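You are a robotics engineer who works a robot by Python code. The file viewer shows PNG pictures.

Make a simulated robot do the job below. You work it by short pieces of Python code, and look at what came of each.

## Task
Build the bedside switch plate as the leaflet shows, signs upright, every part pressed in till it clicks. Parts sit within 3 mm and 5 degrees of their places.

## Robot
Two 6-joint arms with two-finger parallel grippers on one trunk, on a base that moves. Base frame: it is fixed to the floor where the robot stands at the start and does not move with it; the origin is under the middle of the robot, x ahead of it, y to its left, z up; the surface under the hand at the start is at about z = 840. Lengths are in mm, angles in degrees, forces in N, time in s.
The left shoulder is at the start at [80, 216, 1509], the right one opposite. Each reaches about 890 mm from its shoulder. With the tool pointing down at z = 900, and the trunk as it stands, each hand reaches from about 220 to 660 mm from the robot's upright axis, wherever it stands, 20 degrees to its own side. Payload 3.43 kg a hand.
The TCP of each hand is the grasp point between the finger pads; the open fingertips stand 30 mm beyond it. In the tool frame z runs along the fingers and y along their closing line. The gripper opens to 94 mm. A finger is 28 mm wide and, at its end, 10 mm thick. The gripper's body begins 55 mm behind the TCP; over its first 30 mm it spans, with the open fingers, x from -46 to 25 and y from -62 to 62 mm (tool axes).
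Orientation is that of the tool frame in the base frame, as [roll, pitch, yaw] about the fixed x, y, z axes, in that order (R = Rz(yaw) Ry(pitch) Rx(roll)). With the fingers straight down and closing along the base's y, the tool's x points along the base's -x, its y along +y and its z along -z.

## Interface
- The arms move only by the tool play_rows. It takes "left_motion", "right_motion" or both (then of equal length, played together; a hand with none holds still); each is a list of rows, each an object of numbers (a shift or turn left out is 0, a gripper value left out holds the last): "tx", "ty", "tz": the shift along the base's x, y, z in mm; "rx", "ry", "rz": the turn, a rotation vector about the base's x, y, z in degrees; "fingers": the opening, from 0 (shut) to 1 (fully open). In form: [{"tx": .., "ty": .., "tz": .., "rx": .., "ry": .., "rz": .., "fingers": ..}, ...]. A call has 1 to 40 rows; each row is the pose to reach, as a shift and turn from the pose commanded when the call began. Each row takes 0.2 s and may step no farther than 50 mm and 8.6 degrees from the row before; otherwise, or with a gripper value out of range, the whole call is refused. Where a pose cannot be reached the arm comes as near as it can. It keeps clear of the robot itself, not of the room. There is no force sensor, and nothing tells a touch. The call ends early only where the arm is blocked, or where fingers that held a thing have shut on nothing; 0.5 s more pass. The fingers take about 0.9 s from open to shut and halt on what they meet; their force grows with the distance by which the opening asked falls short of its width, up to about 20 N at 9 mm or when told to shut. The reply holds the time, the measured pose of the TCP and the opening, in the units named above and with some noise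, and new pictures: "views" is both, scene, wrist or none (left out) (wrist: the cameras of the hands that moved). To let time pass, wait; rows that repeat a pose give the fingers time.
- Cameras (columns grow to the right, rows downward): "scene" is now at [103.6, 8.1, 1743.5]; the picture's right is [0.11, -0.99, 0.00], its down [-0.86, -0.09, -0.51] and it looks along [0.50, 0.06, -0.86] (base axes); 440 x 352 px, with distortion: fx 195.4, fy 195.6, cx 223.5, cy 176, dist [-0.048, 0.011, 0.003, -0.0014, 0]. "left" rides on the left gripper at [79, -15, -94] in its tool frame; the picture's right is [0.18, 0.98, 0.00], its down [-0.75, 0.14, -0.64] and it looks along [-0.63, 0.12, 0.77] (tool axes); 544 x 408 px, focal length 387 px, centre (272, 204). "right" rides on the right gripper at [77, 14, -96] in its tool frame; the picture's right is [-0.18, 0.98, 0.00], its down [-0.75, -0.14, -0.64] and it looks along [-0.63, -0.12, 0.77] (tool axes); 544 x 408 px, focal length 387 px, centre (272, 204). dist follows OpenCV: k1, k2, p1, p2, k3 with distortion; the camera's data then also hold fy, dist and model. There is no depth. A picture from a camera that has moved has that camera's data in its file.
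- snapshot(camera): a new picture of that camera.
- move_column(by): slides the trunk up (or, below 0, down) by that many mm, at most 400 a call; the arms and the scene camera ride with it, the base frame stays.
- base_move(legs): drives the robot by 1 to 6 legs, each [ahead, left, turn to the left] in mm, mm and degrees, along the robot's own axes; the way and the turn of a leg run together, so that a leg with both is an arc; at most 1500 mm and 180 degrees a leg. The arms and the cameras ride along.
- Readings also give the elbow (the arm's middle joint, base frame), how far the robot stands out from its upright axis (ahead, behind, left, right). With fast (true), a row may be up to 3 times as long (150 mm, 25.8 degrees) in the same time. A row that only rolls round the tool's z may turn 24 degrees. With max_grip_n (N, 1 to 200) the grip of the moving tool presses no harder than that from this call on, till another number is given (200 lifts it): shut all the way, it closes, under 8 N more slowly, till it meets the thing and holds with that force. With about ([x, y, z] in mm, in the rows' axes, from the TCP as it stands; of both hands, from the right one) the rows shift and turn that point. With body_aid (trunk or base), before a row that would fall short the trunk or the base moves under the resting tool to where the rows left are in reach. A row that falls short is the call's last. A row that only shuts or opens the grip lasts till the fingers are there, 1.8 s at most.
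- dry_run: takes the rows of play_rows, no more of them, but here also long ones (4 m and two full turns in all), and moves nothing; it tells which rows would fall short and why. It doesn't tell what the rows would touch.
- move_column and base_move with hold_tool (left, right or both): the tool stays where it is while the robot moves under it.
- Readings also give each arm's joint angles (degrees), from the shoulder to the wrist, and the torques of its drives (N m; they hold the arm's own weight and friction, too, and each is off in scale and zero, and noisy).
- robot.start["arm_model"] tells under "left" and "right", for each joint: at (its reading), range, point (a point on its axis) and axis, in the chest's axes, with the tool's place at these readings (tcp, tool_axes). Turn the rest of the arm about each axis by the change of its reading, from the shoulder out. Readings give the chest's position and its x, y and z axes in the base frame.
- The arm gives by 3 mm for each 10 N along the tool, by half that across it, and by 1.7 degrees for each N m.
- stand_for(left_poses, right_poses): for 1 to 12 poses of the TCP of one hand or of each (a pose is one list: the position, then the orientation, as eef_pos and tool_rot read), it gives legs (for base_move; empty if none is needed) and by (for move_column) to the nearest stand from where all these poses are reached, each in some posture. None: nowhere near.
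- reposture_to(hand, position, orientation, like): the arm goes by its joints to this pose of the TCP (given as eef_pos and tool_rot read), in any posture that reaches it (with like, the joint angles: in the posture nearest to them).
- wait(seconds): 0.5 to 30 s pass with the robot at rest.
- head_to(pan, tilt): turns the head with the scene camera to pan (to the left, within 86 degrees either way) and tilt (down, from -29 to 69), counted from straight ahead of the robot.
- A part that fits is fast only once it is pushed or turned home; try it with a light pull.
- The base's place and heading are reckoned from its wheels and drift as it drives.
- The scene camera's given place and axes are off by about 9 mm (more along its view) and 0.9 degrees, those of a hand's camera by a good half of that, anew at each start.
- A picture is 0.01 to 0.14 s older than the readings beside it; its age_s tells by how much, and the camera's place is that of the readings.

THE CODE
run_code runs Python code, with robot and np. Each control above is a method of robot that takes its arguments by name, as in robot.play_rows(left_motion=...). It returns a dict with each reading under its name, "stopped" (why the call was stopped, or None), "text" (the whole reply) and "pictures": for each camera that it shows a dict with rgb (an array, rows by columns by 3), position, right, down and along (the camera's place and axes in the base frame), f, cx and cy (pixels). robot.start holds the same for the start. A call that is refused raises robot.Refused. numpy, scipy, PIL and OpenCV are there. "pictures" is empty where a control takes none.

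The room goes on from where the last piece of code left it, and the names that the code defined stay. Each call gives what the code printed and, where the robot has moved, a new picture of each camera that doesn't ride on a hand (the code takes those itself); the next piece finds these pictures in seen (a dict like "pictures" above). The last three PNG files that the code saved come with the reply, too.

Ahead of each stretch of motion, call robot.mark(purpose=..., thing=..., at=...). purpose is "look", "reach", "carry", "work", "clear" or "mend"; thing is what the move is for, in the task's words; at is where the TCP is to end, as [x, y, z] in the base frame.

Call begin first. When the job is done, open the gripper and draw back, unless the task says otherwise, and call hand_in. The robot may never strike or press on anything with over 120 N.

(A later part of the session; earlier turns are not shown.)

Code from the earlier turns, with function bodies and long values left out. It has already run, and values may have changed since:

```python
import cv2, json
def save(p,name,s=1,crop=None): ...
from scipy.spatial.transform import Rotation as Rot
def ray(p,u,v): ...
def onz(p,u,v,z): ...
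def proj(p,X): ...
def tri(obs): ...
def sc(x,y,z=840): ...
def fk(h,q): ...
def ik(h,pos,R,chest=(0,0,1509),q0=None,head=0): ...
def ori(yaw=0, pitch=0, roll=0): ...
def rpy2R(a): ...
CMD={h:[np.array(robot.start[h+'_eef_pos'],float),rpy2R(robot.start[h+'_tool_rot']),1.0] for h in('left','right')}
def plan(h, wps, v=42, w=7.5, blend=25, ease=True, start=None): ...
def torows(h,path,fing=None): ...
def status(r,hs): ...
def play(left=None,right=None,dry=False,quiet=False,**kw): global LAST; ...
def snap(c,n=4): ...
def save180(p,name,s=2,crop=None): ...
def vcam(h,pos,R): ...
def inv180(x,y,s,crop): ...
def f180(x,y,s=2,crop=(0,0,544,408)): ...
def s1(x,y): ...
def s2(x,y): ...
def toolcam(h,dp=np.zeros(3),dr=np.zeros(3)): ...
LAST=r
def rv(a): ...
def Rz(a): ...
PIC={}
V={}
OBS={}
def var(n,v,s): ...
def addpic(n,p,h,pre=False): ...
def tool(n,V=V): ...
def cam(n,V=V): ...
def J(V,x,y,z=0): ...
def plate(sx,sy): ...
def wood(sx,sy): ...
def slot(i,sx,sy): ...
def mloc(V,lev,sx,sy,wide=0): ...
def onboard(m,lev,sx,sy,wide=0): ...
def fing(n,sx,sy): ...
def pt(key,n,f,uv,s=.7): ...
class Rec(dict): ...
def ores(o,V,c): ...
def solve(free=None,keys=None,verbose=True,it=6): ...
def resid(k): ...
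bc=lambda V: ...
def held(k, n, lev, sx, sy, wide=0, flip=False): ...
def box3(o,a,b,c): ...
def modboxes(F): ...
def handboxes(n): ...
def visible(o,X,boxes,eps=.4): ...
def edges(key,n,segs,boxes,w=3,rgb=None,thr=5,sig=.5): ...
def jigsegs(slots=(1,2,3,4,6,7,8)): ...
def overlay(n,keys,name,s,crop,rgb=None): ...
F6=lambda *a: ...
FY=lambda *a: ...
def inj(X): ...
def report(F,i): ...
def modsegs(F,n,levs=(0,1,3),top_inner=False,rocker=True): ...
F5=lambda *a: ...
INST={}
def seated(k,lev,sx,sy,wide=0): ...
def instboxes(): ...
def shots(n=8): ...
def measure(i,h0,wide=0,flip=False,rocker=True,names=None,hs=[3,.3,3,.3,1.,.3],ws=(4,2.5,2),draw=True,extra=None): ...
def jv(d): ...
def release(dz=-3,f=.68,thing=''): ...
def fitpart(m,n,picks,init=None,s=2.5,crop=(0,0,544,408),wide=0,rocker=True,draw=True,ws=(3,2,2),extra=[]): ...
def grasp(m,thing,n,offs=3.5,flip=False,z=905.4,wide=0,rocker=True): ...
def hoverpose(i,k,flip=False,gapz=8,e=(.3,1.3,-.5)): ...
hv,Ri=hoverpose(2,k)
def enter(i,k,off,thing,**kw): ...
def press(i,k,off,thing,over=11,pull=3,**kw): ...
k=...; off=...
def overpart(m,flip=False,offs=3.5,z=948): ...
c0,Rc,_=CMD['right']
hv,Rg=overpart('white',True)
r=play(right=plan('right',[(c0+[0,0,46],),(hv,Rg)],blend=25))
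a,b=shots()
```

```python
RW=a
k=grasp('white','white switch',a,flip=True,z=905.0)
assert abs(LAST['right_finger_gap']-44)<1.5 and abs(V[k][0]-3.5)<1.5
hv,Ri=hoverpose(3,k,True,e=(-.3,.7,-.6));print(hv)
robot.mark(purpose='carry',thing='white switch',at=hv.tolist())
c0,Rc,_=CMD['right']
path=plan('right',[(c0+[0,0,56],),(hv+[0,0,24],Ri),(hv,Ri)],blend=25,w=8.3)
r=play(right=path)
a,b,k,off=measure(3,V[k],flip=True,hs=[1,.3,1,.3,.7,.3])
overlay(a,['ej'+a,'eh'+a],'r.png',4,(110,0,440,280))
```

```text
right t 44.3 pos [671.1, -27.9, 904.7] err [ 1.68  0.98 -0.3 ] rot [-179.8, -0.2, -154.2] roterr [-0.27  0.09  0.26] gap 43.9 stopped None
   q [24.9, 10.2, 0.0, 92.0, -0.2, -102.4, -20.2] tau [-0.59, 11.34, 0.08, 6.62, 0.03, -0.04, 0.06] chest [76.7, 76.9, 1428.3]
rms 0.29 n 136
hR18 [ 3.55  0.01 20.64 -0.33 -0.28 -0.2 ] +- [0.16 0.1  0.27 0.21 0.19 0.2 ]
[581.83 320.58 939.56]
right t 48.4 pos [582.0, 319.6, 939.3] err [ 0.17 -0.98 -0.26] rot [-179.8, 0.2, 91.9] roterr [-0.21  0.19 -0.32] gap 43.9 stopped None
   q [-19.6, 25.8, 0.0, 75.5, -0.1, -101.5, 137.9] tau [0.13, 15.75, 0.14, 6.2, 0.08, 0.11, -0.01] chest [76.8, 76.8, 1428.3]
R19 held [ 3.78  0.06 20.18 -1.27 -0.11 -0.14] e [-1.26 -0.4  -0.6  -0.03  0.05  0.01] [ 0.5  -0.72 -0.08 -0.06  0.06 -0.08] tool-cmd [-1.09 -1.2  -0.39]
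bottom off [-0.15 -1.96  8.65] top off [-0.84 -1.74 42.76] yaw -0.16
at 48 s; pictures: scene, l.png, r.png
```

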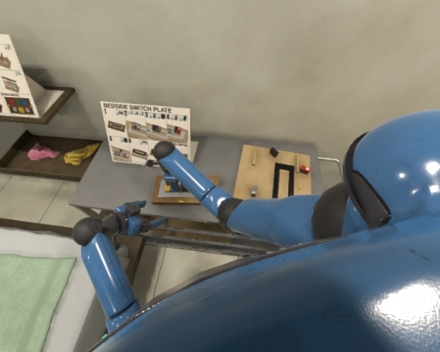

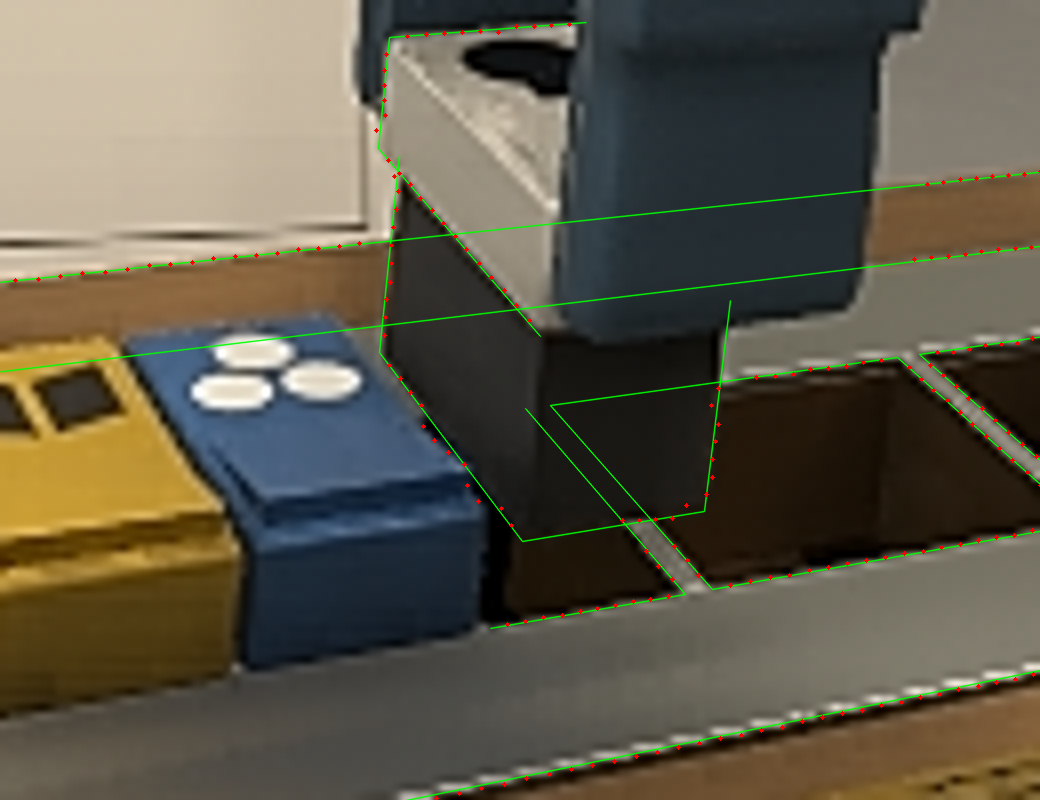

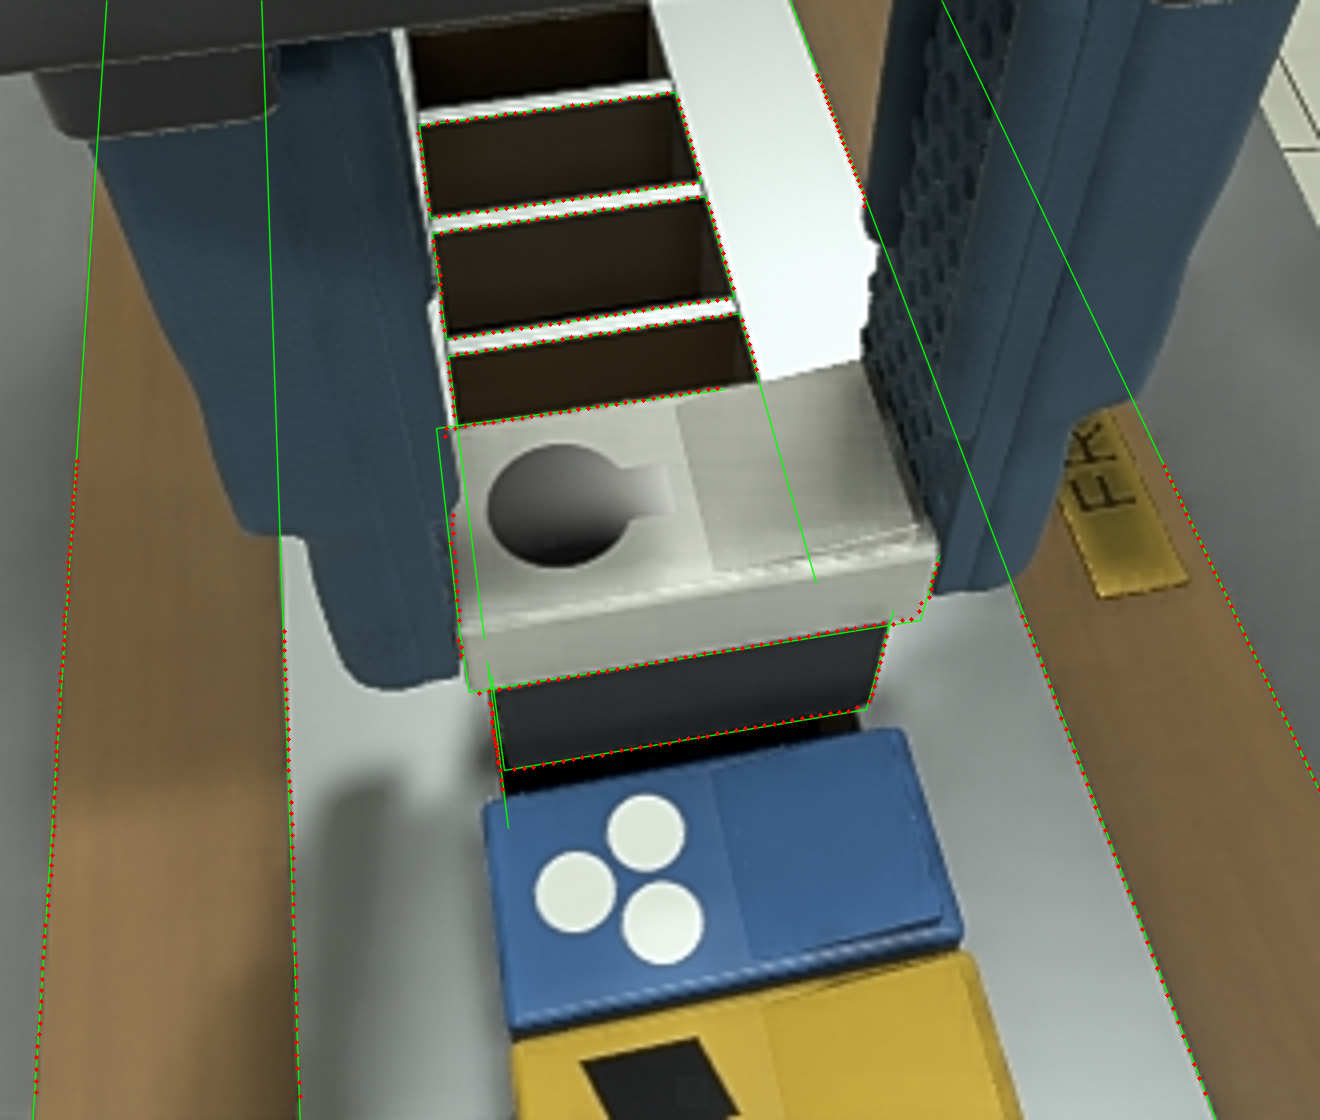

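```python
def handboxes(n):
    t,R=tool(n);g=PIC[n]['p']['gap']/2;B=[]
    def bx(lo,hi):
        lo=np.array(lo,float);d=np.array(hi)-lo;o=t+R@lo
        return box3(o,o+R[:,0]*d[0],o+R[:,1]*d[1],o+R[:,2]*d[2])
    m=1 if PIC[n]['h']=='right' else 3
    for s in(1,-1):
        B+=[bx([-14-m,s*(g+1.2-m),-60],[14+m,s*(g+11+m),30+m]),bx([-14-m,s*(g+1.2-m),-60],[14+m,s*(g+17+m),12+m]),bx([-14-m,s*(g+1.2-m),-60],[14+m,s*(g+24+m),-15+m])]
    B.append(bx([-15,g-1.5,-60],[15,g+5,19]))
    B.append(bx([-48,-64,-100],[26,64,-54]))
    return B
a,b,k,off=measure(3,V['hR18'],flip=True,hs=[1,.3,1,.2,.5,.2],names=(a,b),draw=False)
import copy
Vb=copy.deepcopy(V)
base=[x for x in OBS if not any(x.endswith(s) for s in('R7','L7','R8','L8','R9','L9','R10','L10','R14','L14','R15','L15','R16','L16'))]
solve(keys=base)
report(lambda *x:held(k,a,*x,flip=True),3);report(lambda *x:held('hR13','R13',*x),2);report(F6,1)
```

```text
R19 held [ 3.96  0.4  19.92 -0.7  -0.21 -0.01] e [-1.28 -0.55 -0.72 -0.01  0.04 -0.  ] [ 0.51 -0.73 -0.02 -0.05  0.07 -0.08] tool-cmd [-1.11 -1.35 -0.51]
bottom off [-0.17 -1.97  8.78] top off [-0.52 -1.69 42.89] yaw -0.31
rms 0.32 n 7646
mleft [-11.39   5.04   0.06   0.1    0.23   0.4    0.  ] +- [0.56 0.53 0.75 0.06 0.06 0.07 0.  ]
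mright [ 4.83  2.24 -6.39  0.17  0.09  0.09 -0.  ] +- [0.34 0.22 0.49 0.06 0.07 0.07 0.  ]
pre [0.38 0.05 0.34] +- [0.88 1.26 0.11]
jig [583.24 290.33 876.16   2.3 ] +- [0.25 0.25 0.45 0.06]
jd [ 43.62 121.31  69.61 149.36   1.93  23.21  10.13  20.34] +- [0.08 0.2  0.12 0.24 0.05 0.04 0.02 0.04]
md [22.09 11.07 11.91 19.77  9.52 22.17] +- [0.04 0.04 0.13 0.04 0.05 0.13]
board [849.23] +- [0.47]
fin [13.78  0.79 30.15] +- [0.17 0.17 0.39]
yellow [809.08   1.66 -22.33] +- [0.38 0.4  0.18]
grey [586.45 -22.43 165.78] +- [0.42 0.47 0.48]
white [667.11 -29.64 115.57] +- [0.44 0.44 0.25]
bc [881.73  21.23] +- [0.7  0.67]
hy [ 0.34  0.22 21.41 -0.31  0.09  0.21] +- [0.23 0.12 0.41 0.19 0.25 0.17]
blue [ 719.83  -67.17 -102.56] +- [0.57 0.53 0.28]
black [ 817.69 -134.9    39.27] +- [0.72 0.62 0.54]
hR12 [-3.31  0.03 22.71 -0.12 -0.19 -0.14] +- [0.24 0.11 0.42 0.17 0.2  0.19]
hR13 [-3.05  0.21 22.28 -0.22 -0.05 -0.01] +- [0.21 0.12 0.4  0.17 0.21 0.17]
hR18 [ 3.41 -0.   20.8  -0.19 -0.24 -0.14] +- [0.25 0.13 0.45 0.21 0.2  0.2 ]
hR19 [ 3.76  0.3  20.16 -0.69 -0.13 -0.02] +- [0.21 0.11 0.4  0.14 0.2  0.14]
bottom off [-0.17 -1.98  8.74] top off [-0.52 -1.75 42.82] yaw -0.27
bottom off [-0.89 -1.05  8.1 ] top off [-0.63 -0.95 42.18] yaw -0.09
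bottom off [-0.2   1.13  8.79] top off [ 0.    1.21 42.87] yaw -0.12
at 48 s; pictures: none, as the robot has not moved
```

```python
off=np.array([-.25,-1.9,8.74])
a,b,k,off=enter(3,k,off,'white switch',flip=True)
if off[2]<-3 and abs(V[k][4])<1.5: a,b,k,off=press(3,k,off,'white switch',flip=True)
```

```text
right t 49.7 pos [583.5, 322.1, 924.9] err [ 1.4  -0.44 -1.42] rot [-179.8, 0.2, 92.0] roterr [-0.21  0.19 -0.22] gap 43.9 stopped None
   q [-19.6, 26.1, 0.0, 72.7, -0.1, -99.0, 138.0] tau [-0.31, 15.62, 0.21, 6.91, 0.06, 0.08, 0.05] chest [76.7, 77.1, 1428.3]
R20 held [ 3.7   0.16 20.08 -0.52  0.32 -0.14] e [-1.41  0.17  0.35 -0.01  0.08  0.01] [ 0.12 -0.64 -0.06 -0.07  0.07 -0.08] tool-cmd [ 0.17 -0.45 -0.39]
bottom off [ 0.66  0.61 -4.42] top off [ 0.44  0.57 29.67] yaw -0.15
right t 51.4 pos [582.2, 322.5, 908.2] err [0.68 0.47 9.87] rot [179.8, 0.0, 92.0] roterr [ 0.01 -0.2  -0.22] gap 43.8 stopped None
   q [-19.6, 26.1, 0.0, 69.2, -0.1, -95.2, 137.9] tau [-0.99, 6.12, 0.03, 0.83, 0.37, 0.25, 0.03] chest [71.5, 74.4, 1429.1]
R21 held [ 3.68  0.16 20.08 -0.44  0.26 -0.25] e [-0.56 -0.47  0.    0.06  0.1   0.05] [-0.12 -0.46 -0.44  0.01  0.08 -0.09] tool-cmd [ 0.29 -0.57 10.5 ]
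bottom off [  0.45   0.29 -21.48] top off [ 0.07  0.07 12.6 ] yaw -0.05
right t 52.1 pos [582.3, 322.7, 908.4] err [ 0.78  0.67 -3.43] rot [179.8, 0.2, 92.1] roterr [-0.19 -0.21 -0.12] gap 43.9 stopped None
   q [-19.7, 25.7, 0.0, 70.4, -0.2, -96.1, 138.0] tau [-1.65, 17.41, -0.04, 8.41, 0.36, -0.6, 0.07] chest [77.5, 76.4, 1428.1]
R22 held [ 3.69  0.16 20.07 -0.39  0.18 -0.33] e [-0.69 -0.37  0.14  0.07  0.1  -0.  ] [ 0.21 -0.42 -0.06  0.    0.07 -0.1 ] tool-cmd [ 0.36 -0.4  -2.87]
bottom off [  0.42   0.17 -21.36] top off [ 0.11  0.15 12.72] yaw 0.05
at 52 s; pictures: scene, r.png, l.png
```

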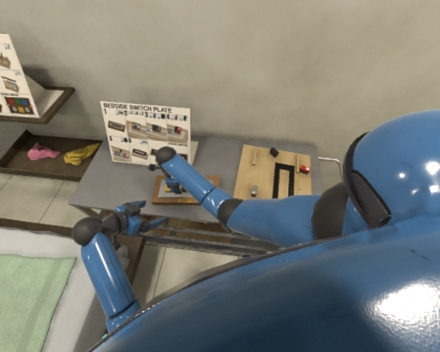

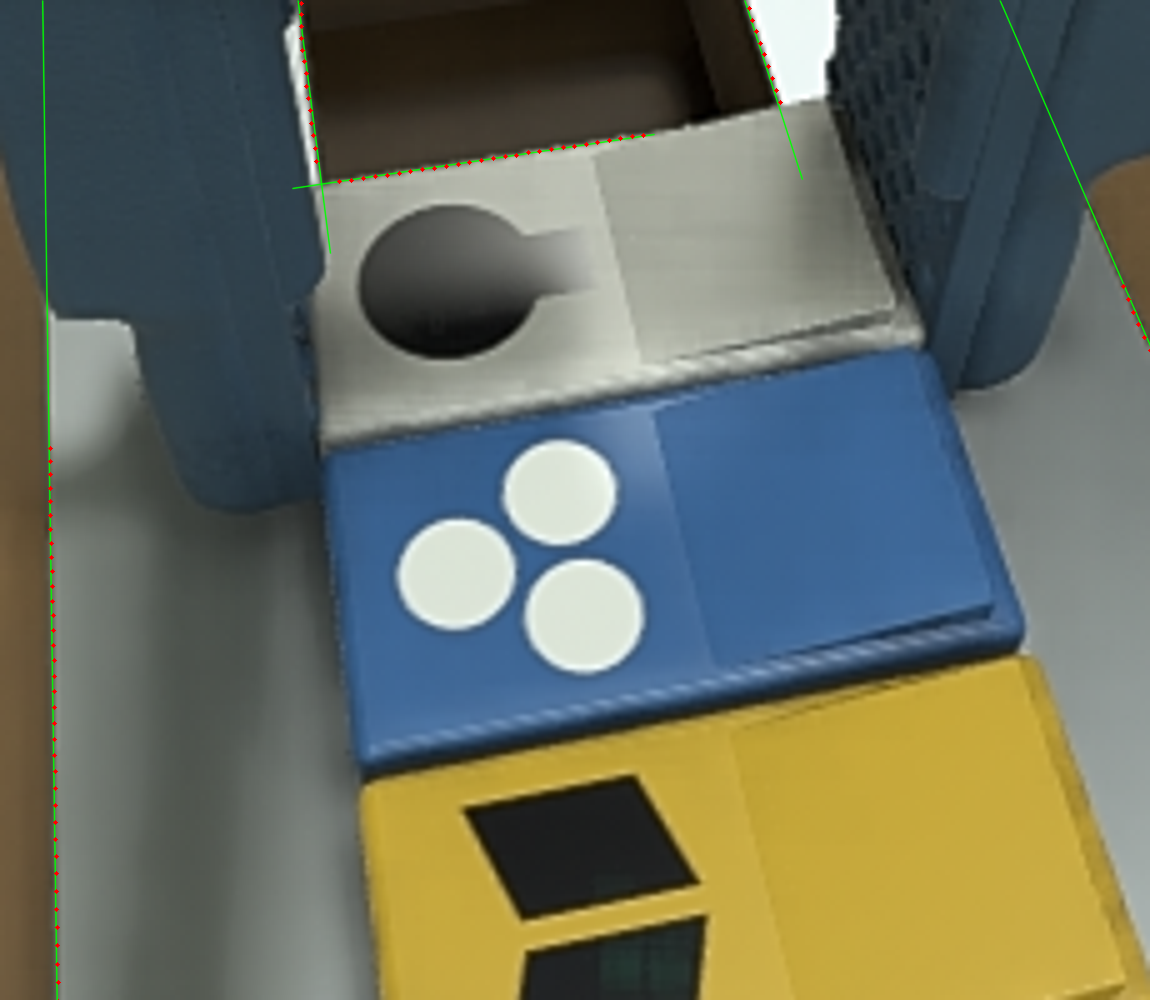

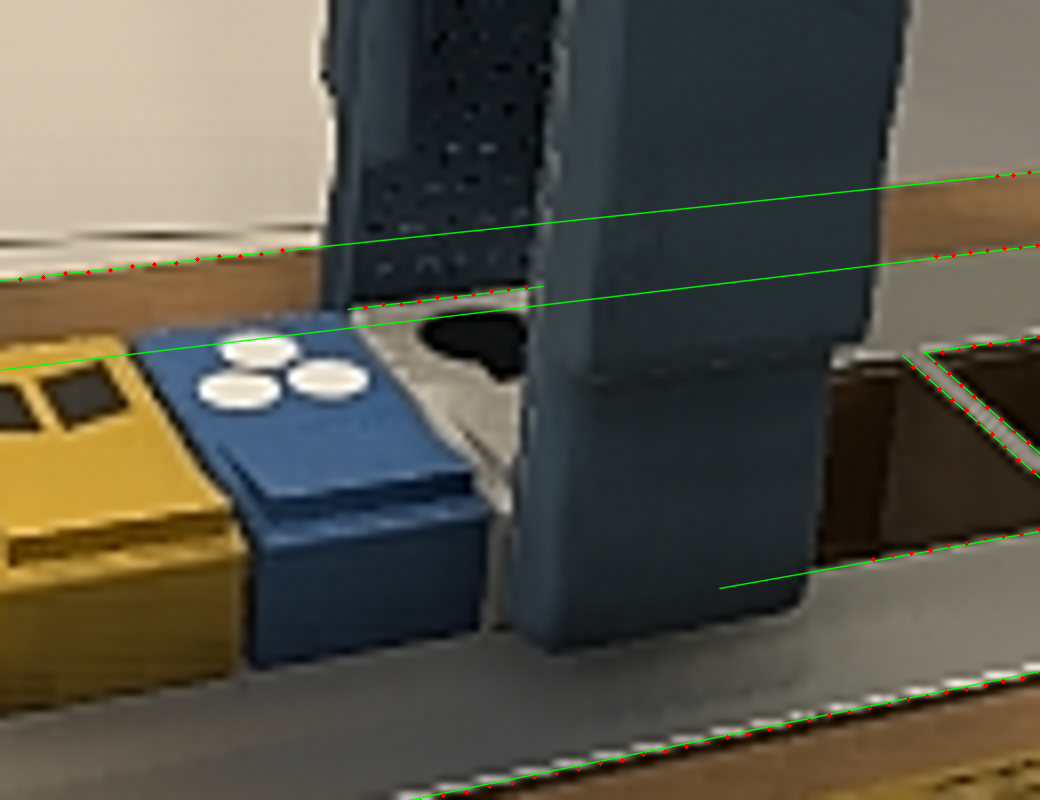

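```python
var('sw',[0,1.5*V['jd'][5],12.6,0,0,0],[1,1,2,1,1,1]);INST['sw']=0
hs_=[onz(cam('R0'),x/2-.5,y/2-.5,883.5) for x,y in((991,307),(1053,292),(1018,347))];print(hs_,[np.linalg.norm(hs_[i]-hs_[(i+1)%3]) for i in range(3)])
fitpart('sock','R0',[((3,-1,-1),(1088-916,816-239)),((3,-1,1),(1088-1043,816-206))],[510,-45,8],s=2,wide=1,rocker=False,draw=False)
overlay('R0',['esockR0'],'r.png',8,(430,80,544,230))
hv,Rg=overpart('sock',True,0,945);print(hv,ik('right',hv,Rg,chest=(76,76.5,1428.3),head=30.4,q0=LAST['right_joint angles']))
c0,Rc,_=CMD['right']
r=play(right=plan('right',[(c0+[0,0,40],),(hv,Rg)],blend=25),dry=True)
```

```text
[array([498.79, -60.05, 883.5 ]), array([496.3 , -41.24, 883.5 ]), array([517.42, -47.92, 883.5 ])] [np.float64(18.977339306580426), np.float64(22.1542611890537), np.float64(22.234907779084796)]
rms 0.2 n 59
sock [506.34 -49.5    7.95] +- [0.1  0.17 0.55]
[506.34 -49.5  945.  ] (array([  25.96,  -14.66,    0.  ,  126.07,   -0.  , -111.42,   86.49]), np.float64(1.3032673150958107e-13))
12 rows every row is in reach
at 52 s; pictures: scene, r.png
```

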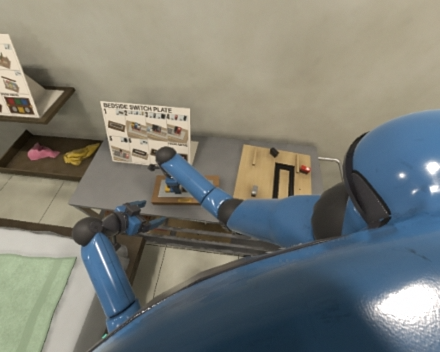

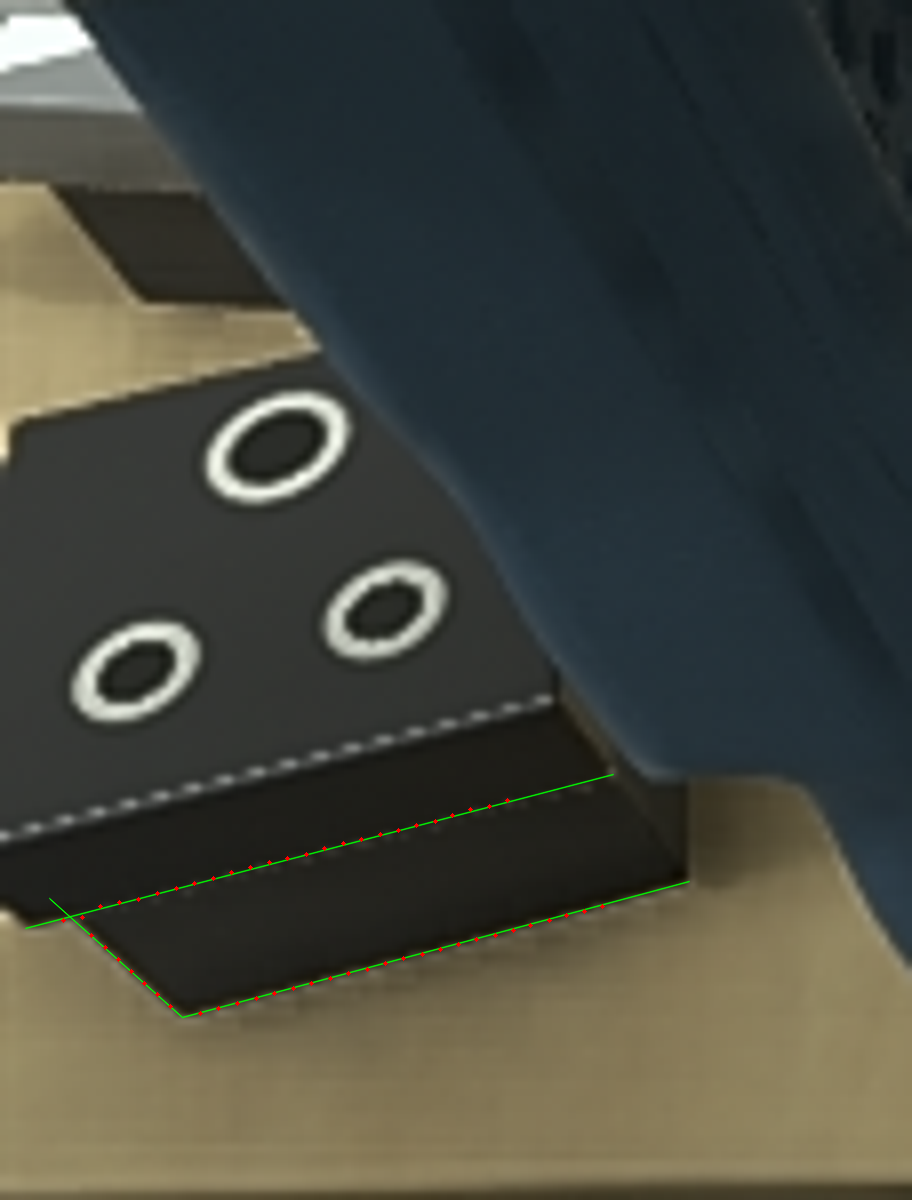

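```python
r=release(thing='white switch');print(r['right_finger_gap'])
c0,Rc,_=CMD['right']
robot.mark(purpose='reach',thing='socket',at=hv.tolist())
r=play(right=plan('right',[(c0+[0,0,42],),(hv,Rg)],blend=25))
a,b=shots()
save180(PIC[a]['p'],'r.png',2.5);save180(PIC[b]['p'],'l.png',4,(130,0,500,200))
fitpart('sock',a,[],ws=(6,4,2,2),wide=1,rocker=False);print(tool(a)[0]-CMD['right'][0]);RS=a
```

```text
64.1
right t 55.8 pos [506.0, -49.0, 945.1] err [-0.34  0.5   0.1 ] rot [180.0, -0.3, 97.8] roterr [ 0.3   0.04 -0.15] gap 64.1 stopped None
   q [26.1, -14.7, 0.0, 126.3, 0.3, -111.6, 86.6] tau [-0.66, 3.5, 0.22, 6.52, 0.05, -0.05, 0.1] chest [76.2, 76.1, 1428.8]
rms 0.35 n 195
sock [508.01 -49.32   7.83] +- [0.05 0.05 0.15]
[0.23 0.52 0.63]
at 56 s; pictures: scene, r.png, l.png, sock.png
```

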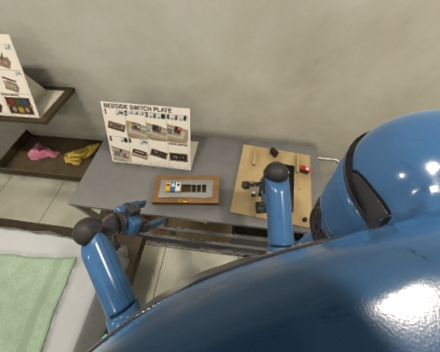

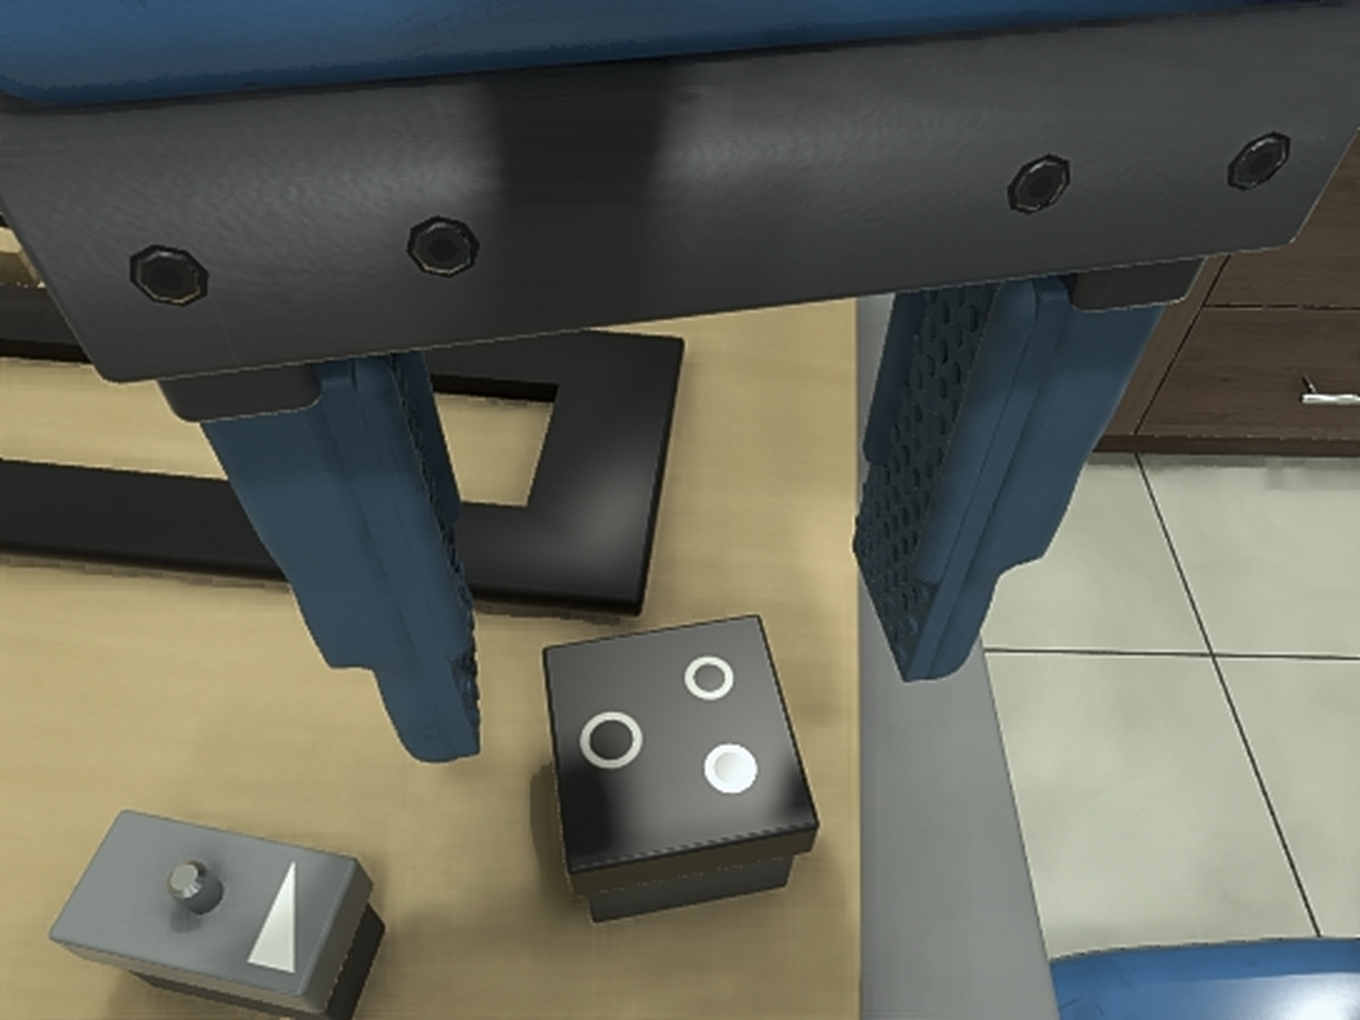

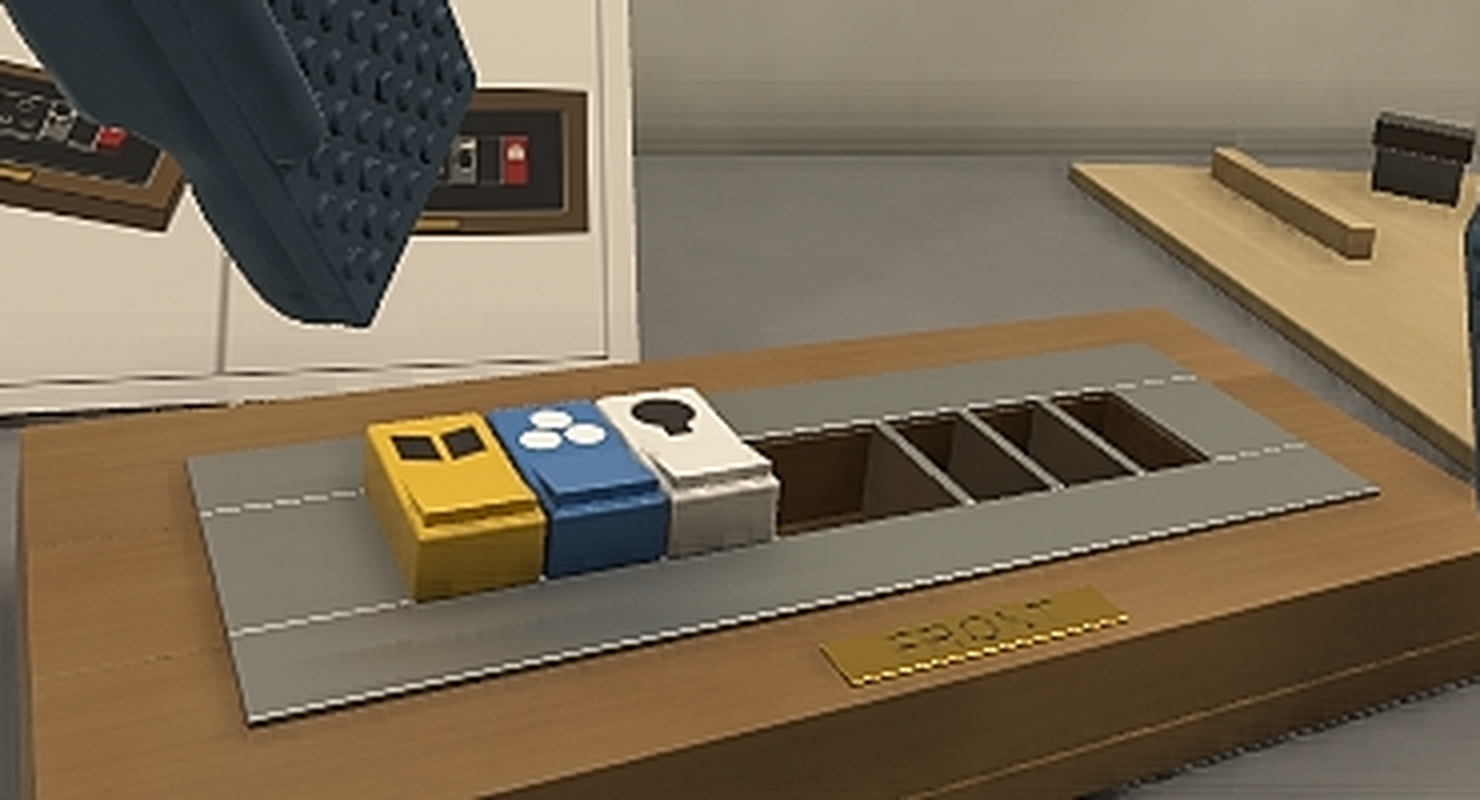

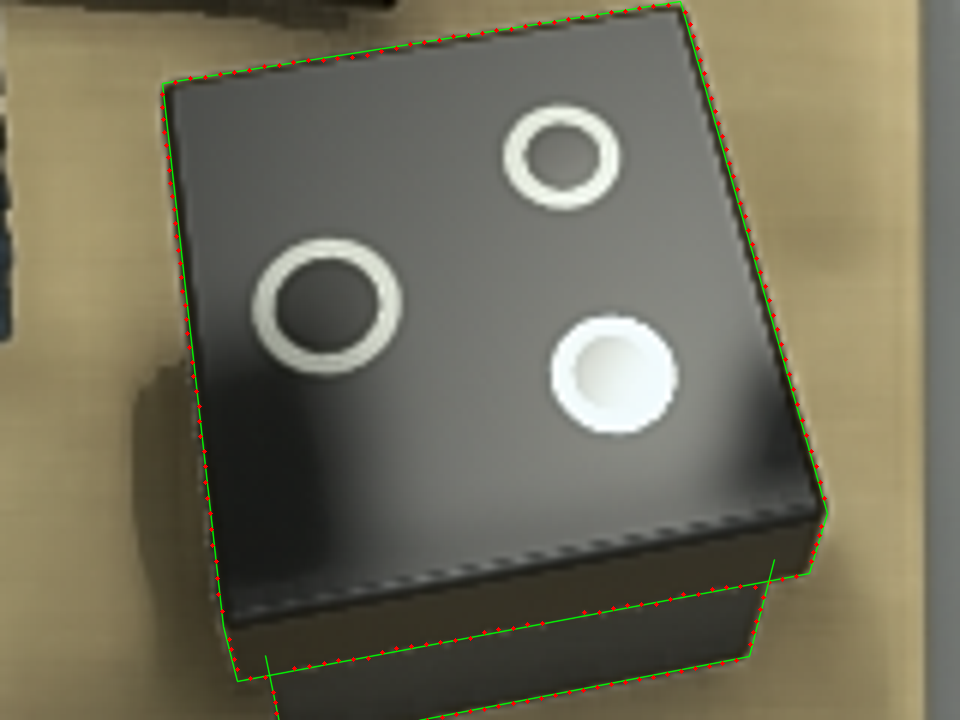

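```python
k=grasp('sock','socket',a,offs=0,flip=True,z=904.6,wide=1,rocker=False)
assert abs(LAST['right_finger_gap']-44)<1.5 and abs(V[k][0])<2
hv,Ri=hoverpose(4.5,k,True,e=(-.3,-.5,-.4));Ri=Rz(.25)@Ri;print(hv)
robot.mark(purpose='carry',thing='socket',at=hv.tolist())
c0,Rc,_=CMD['right']
path=plan('right',[(c0+[0,0,47],),(hv+[0,0,22],Ri),(hv,Ri)],blend=25,w=8.3)
r=play(right=path)
a,b,k,off=measure(4.5,V[k],flip=True,wide=1,rocker=False,hs=[1,.3,1,.2,.5,.2])
overlay(a,['ej'+a,'eh'+a],'r.png',4,(110,0,440,280))
```

```text
right t 58.0 pos [508.2, -49.2, 904.8] err [0.37 0.53 0.2 ] rot [-179.9, -0.1, 97.8] roterr [ 0.09  0.11 -0.03] gap 44.0 stopped None
   q [26.1, -15.6, 0.0, 119.5, 0.1, -104.0, 86.6] tau [-0.49, 3.54, 0.16, 6.27, 0.11, 0.06, 0.06] chest [76.0, 76.0, 1428.8]
rms 0.36 n 200
hR24 [ 0.12  0.06 21.44 -0.03  0.31  0.03] +- [0.09 0.05 0.16 0.15 0.17 0.15]
[583.48 290.71 940.1 ]
right t 60.8 pos [584.0, 290.9, 940.2] err [0.52 0.19 0.1 ] rot [179.9, -0.2, 92.6] roterr [ 0.2  -0.09  0.15] gap 44.0 stopped None
   q [-17.1, 22.0, 0.0, 81.6, 0.1, -103.4, 134.9] tau [-0.25, 14.51, 0.03, 7.04, 0.17, 0.08, 0.05] chest [75.3, 75.9, 1427.7]
R25 held [ 0.28  0.19 21.3  -0.18  1.34  0.03] e [-1.01 -0.41 -0.3   0.    0.09 -0.07] [ 0.5  -0.29  0.26  0.04 -0.   -0.09] tool-cmd [-0.27 -0.58 -0.2 ]
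bottom off [0.31 1.01 8.37] top off [ 0.17  0.13 42.44] yaw 0.21
at 61 s; pictures: scene, l.png, r.png
```

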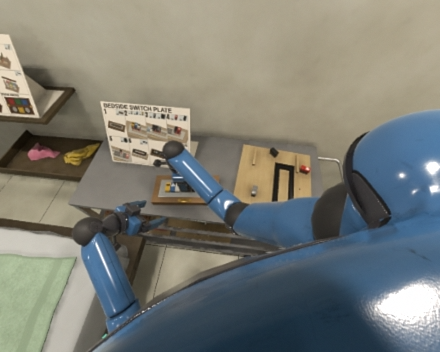

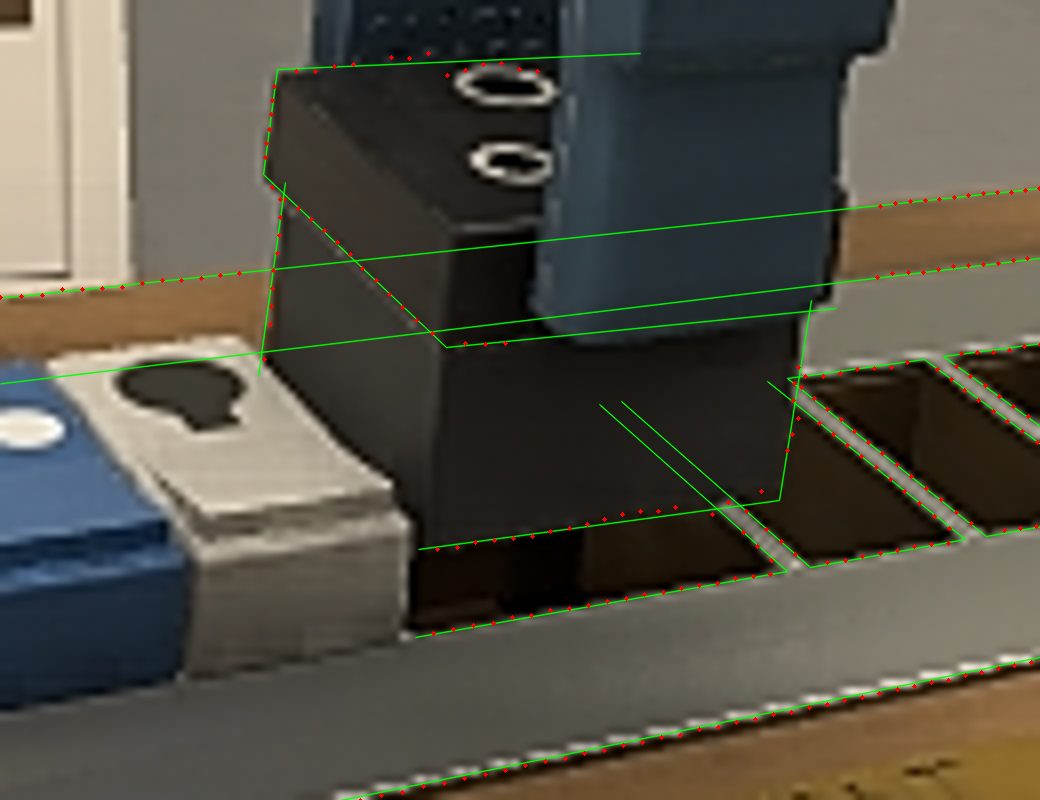

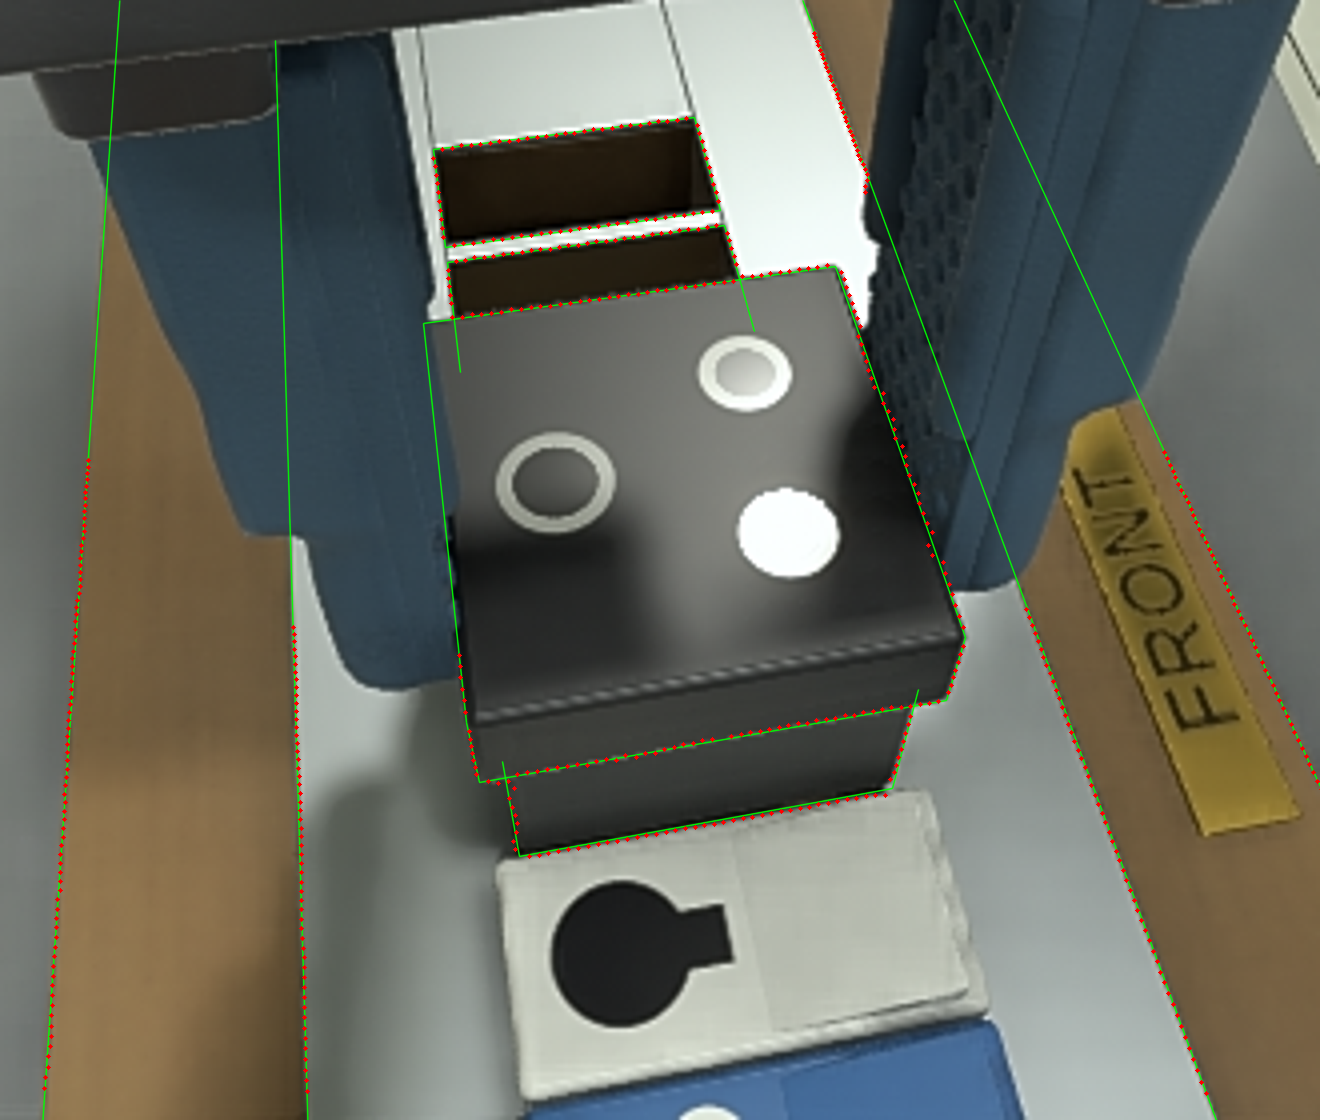

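```python
def ringc(n,x,y):
    u,v=f180(x,y,4,(110,0,440,280));u,v=int(u),int(v);g=PIC[n]['p']['rgb'][v-18:v+19,u-19:u+20].mean(2)
    m=(g>(np.median(g)+np.percentile(g,95))/2).astype(np.uint8);cs,_=cv2.findContours(cv2.resize(m,None,fx=1,fy=1),cv2.RETR_EXTERNAL,cv2.CHAIN_APPROX_NONE)
    e=cv2.fitEllipse(max(cs,key=len));return np.round([e[0][0]+u-19,e[0][1]+v-18,*e[1]],1)
for xy in((555,482),(745,372),(788,533)): print(ringc('R24',*xy),ringc('R25',*xy))
a,b,k,off=measure(4.5,np.r_[V['hR24'][:4],.15,0],flip=True,wide=1,rocker=False,hs=[.2,.1,.3,.1,.05,.1],names=(a,b),ws=(1.5,1.5),draw=False)
```

```text
[300.5 158.8  24.   28.9] [300.5 158.9  23.8  29. ]
[253.3 186.2  17.6  22. ] [253.2 186.1  17.7  22.2]
[242.3 146.1  20.8  24.3] [242.4 146.2  20.9  24.1]
R25 held [ 0.49  0.2  21.27 -0.06  0.22 -0.03] e [-1.02 -0.37 -0.13  0.05  0.08 -0.08] [ 0.48 -0.26  0.24  0.03  0.   -0.09] tool-cmd [-0.27 -0.54 -0.04]
bottom off [0.27 0.64 8.55] top off [ 0.19  0.4  42.64] yaw 0.26
at 61 s; pictures: none, as the robot has not moved
```

```python
off=np.array([.35,.6,8.5])
kw=dict(flip=True,wide=1,rocker=False)
a,b,k,off=enter(4.5,k,off,'socket',**kw)
if off[2]<-3 and abs(V[k][4])<1.5: a,b,k,off=press(4.5,k,off,'socket',**kw)
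```

```text
right t 62.3 pos [583.4, 290.1, 926.4] err [ 0.14 -0.05 -0.7 ] rot [179.9, -0.2, 92.6] roterr [ 0.2  -0.09  0.15] gap 44.0 stopped None
   q [-17.0, 21.7, 0.0, 79.7, 0.1, -101.2, 134.9] tau [-0.56, 14.46, 0.04, 6.94, 0.05, 0.06, 0.02] chest [75.6, 76.4, 1427.6]
R26 held [ 0.55  0.17 21.36 -0.01 -0.3  -0.04] e [ 0.12  0.57 -0.22 -0.03  0.03 -0.01] [ 0.49 -0.46  0.39  0.04  0.03 -0.06] tool-cmd [ 0.03 -0.22 -0.59]
bottom off [ 0.28  0.09 -5.09] top off [ 0.23  0.2  28.99] yaw 0.28
right t 63.9 pos [583.7, 289.3, 908.2] err [ 0.75 -0.76  8.4 ] rot [179.7, -0.1, 92.4] roterr [ 0.11 -0.3  -0.05] gap 44.0 stopped None
   q [-17.1, 21.8, 0.0, 76.2, -0.1, -97.7, 134.9] tau [-1.7, 6.6, 0.21, 1.26, 0.67, 0.51, 0.04] chest [73.2, 75.4, 1428.5]
R27 held [ 0.39  0.12 21.11  0.15  0.63  0.08] e [-0.72  0.28  0.05  0.11  0.1   0.03] [0.89 0.13 0.54 0.01 0.01 0.02] tool-cmd [ 0.09 -0.58  9.82]
bottom off [  0.07   0.15 -21.73] top off [-0.   -0.36 12.35] yaw 0.08
right t 64.7 pos [583.8, 289.3, 908.2] err [ 0.85 -0.76 -4.42] rot [179.8, -0.1, 92.5] roterr [ 0.11 -0.2   0.05] gap 44.0 stopped None
   q [-17.1, 21.3, 0.0, 77.4, -0.1, -98.3, 134.9] tau [0.22, 17.56, 0.03, 8.1, 0.12, -0.08, -0.03] chest [77.1, 77.6, 1426.5]
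R28 held [-0.14  0.05 21.37  0.4   1.49  0.26] e [-0.76  0.24  0.02  0.11  0.07 -0.02] [ 0.36  0.63  0.03 -0.    0.1  -0.05] tool-cmd [ 0.2  -0.59 -3.  ]
bottom off [ -0.11   0.11 -21.98] top off [ 0.01 -0.91 12.08] yaw -0.08
at 65 s; pictures: scene, r.png, l.png
```

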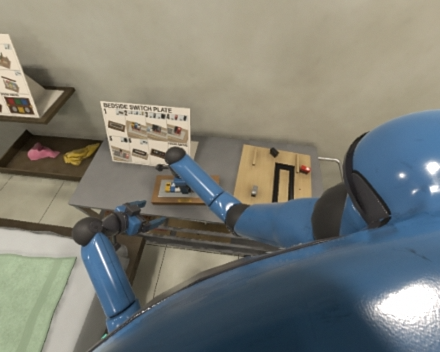

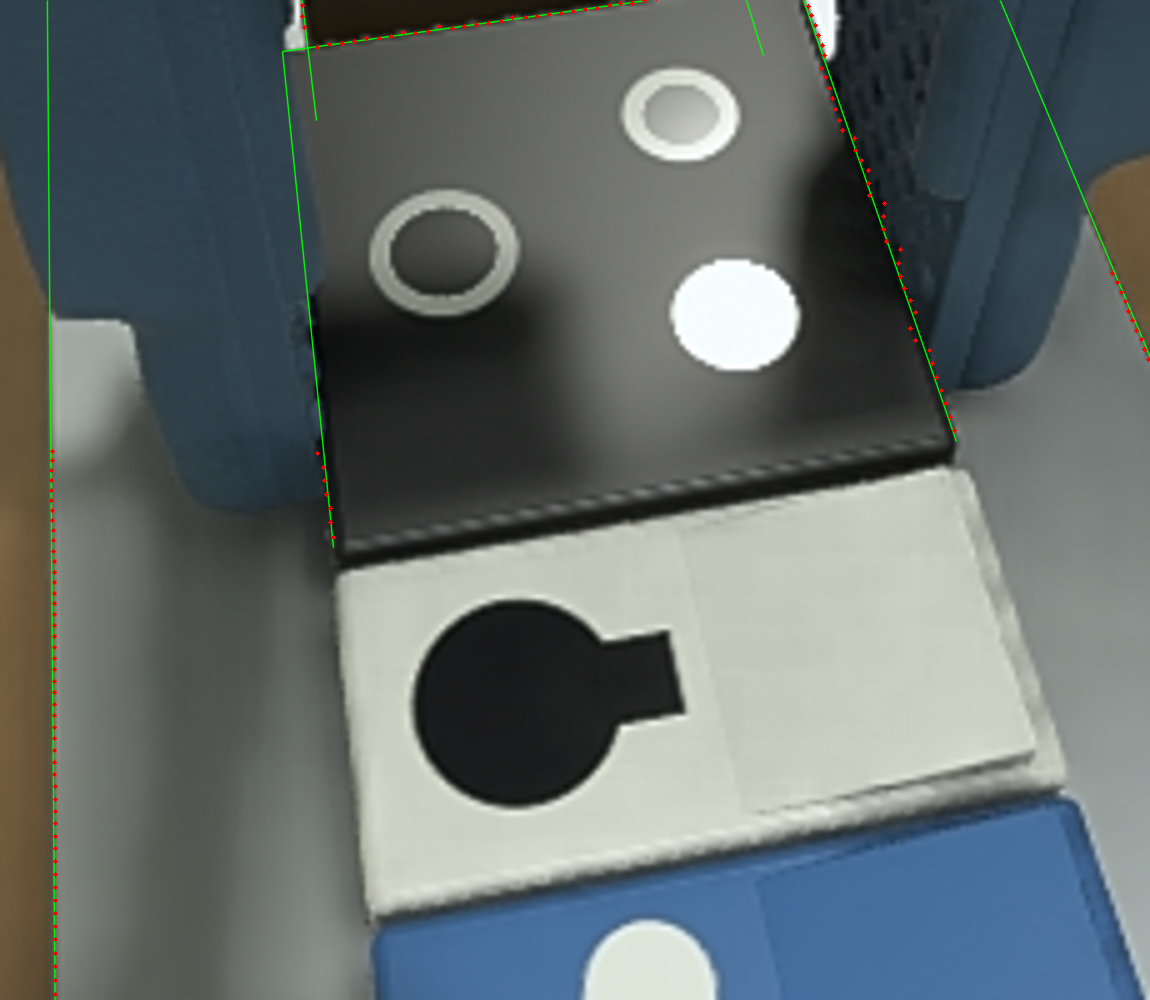

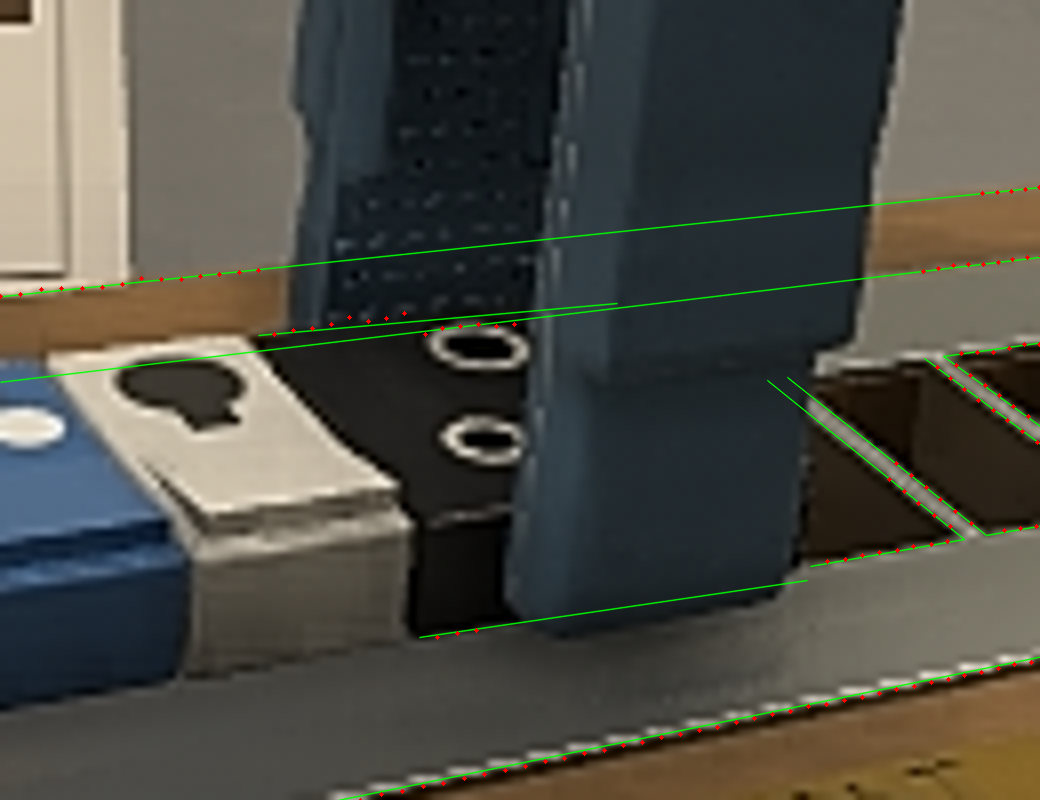

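```python
var('ss',[0,0,12.6,0,0,0],[1,1,2,1,1,1]);INST['ss']=1
fitpart('grey',RS,[],ws=(5,3,2),rocker=False,draw=False)
def torows(h,path,fing=None):
    p0,R0,f0=CMD[h];rows=[];prev=np.zeros(3)
    for p,R,f in path:
        w=Rot.from_matrix(R@R0.T).as_rotvec(degrees=True);d=p-p0;m=np.linalg.norm(w)
        if m>90 and np.linalg.norm(w*(1-360/m)-prev)<np.linalg.norm(w-prev): w=w*(1-360/m)
        prev=w
        row=dict(tx=float(d[0]),ty=float(d[1]),tz=float(d[2]),rx=float(w[0]),ry=float(w[1]),rz=float(w[2]))
        if abs(f-f0)>1e-6 or any('fingers' in r for r in rows): row['fingers']=float(np.clip(f,0,1))
        rows.append(row)
    return rows
r=release(thing='socket');print(r['right_finger_gap'])
c0,Rc,_=CMD['right'];hv,Rg=overpart('grey',False,3.5,948)
robot.mark(purpose='reach',thing='grey dimmer',at=hv.tolist())
r=play(right=plan('right',[(c0+[0,0,42],),(hv,Rg)],blend=25))
a,b=shots();RG=a
save180(PIC[a]['p'],'r.png',2.5);save180(PIC[b]['p'],'l.png',4,(130,0,500,200))
fitpart('grey',a,[],ws=(6,4,2,2),rocker=False);print(tool(a)[0]-CMD['right'][0])
```

```text
rms 0.48 n 172
grey [586.99 -22.73 165.61] +- [0.04 0.04 0.13]
64.2
right t 68.6 pos [588.1, -20.8, 947.5] err [ 0.24 -1.46 -0.5 ] rot [-179.9, -0.3, 75.5] roterr [ 0.32  0.02 -0.11] gap 64.2 stopped None
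   q [22.1, -1.1, 0.0, 113.6, 0.3, -112.4, 112.9] tau [-0.83, 7.84, 0.02, 6.34, -0.01, 0.11, 0.1] chest [75.3, 76.3, 1429.1]
rms 0.68 n 159
grey [586.33 -24.11 165.67] +- [0.05 0.05 0.22]
[ 0.08 -1.71 -0.51]
at 69 s; pictures: scene, r.png, l.png, grey.png
```

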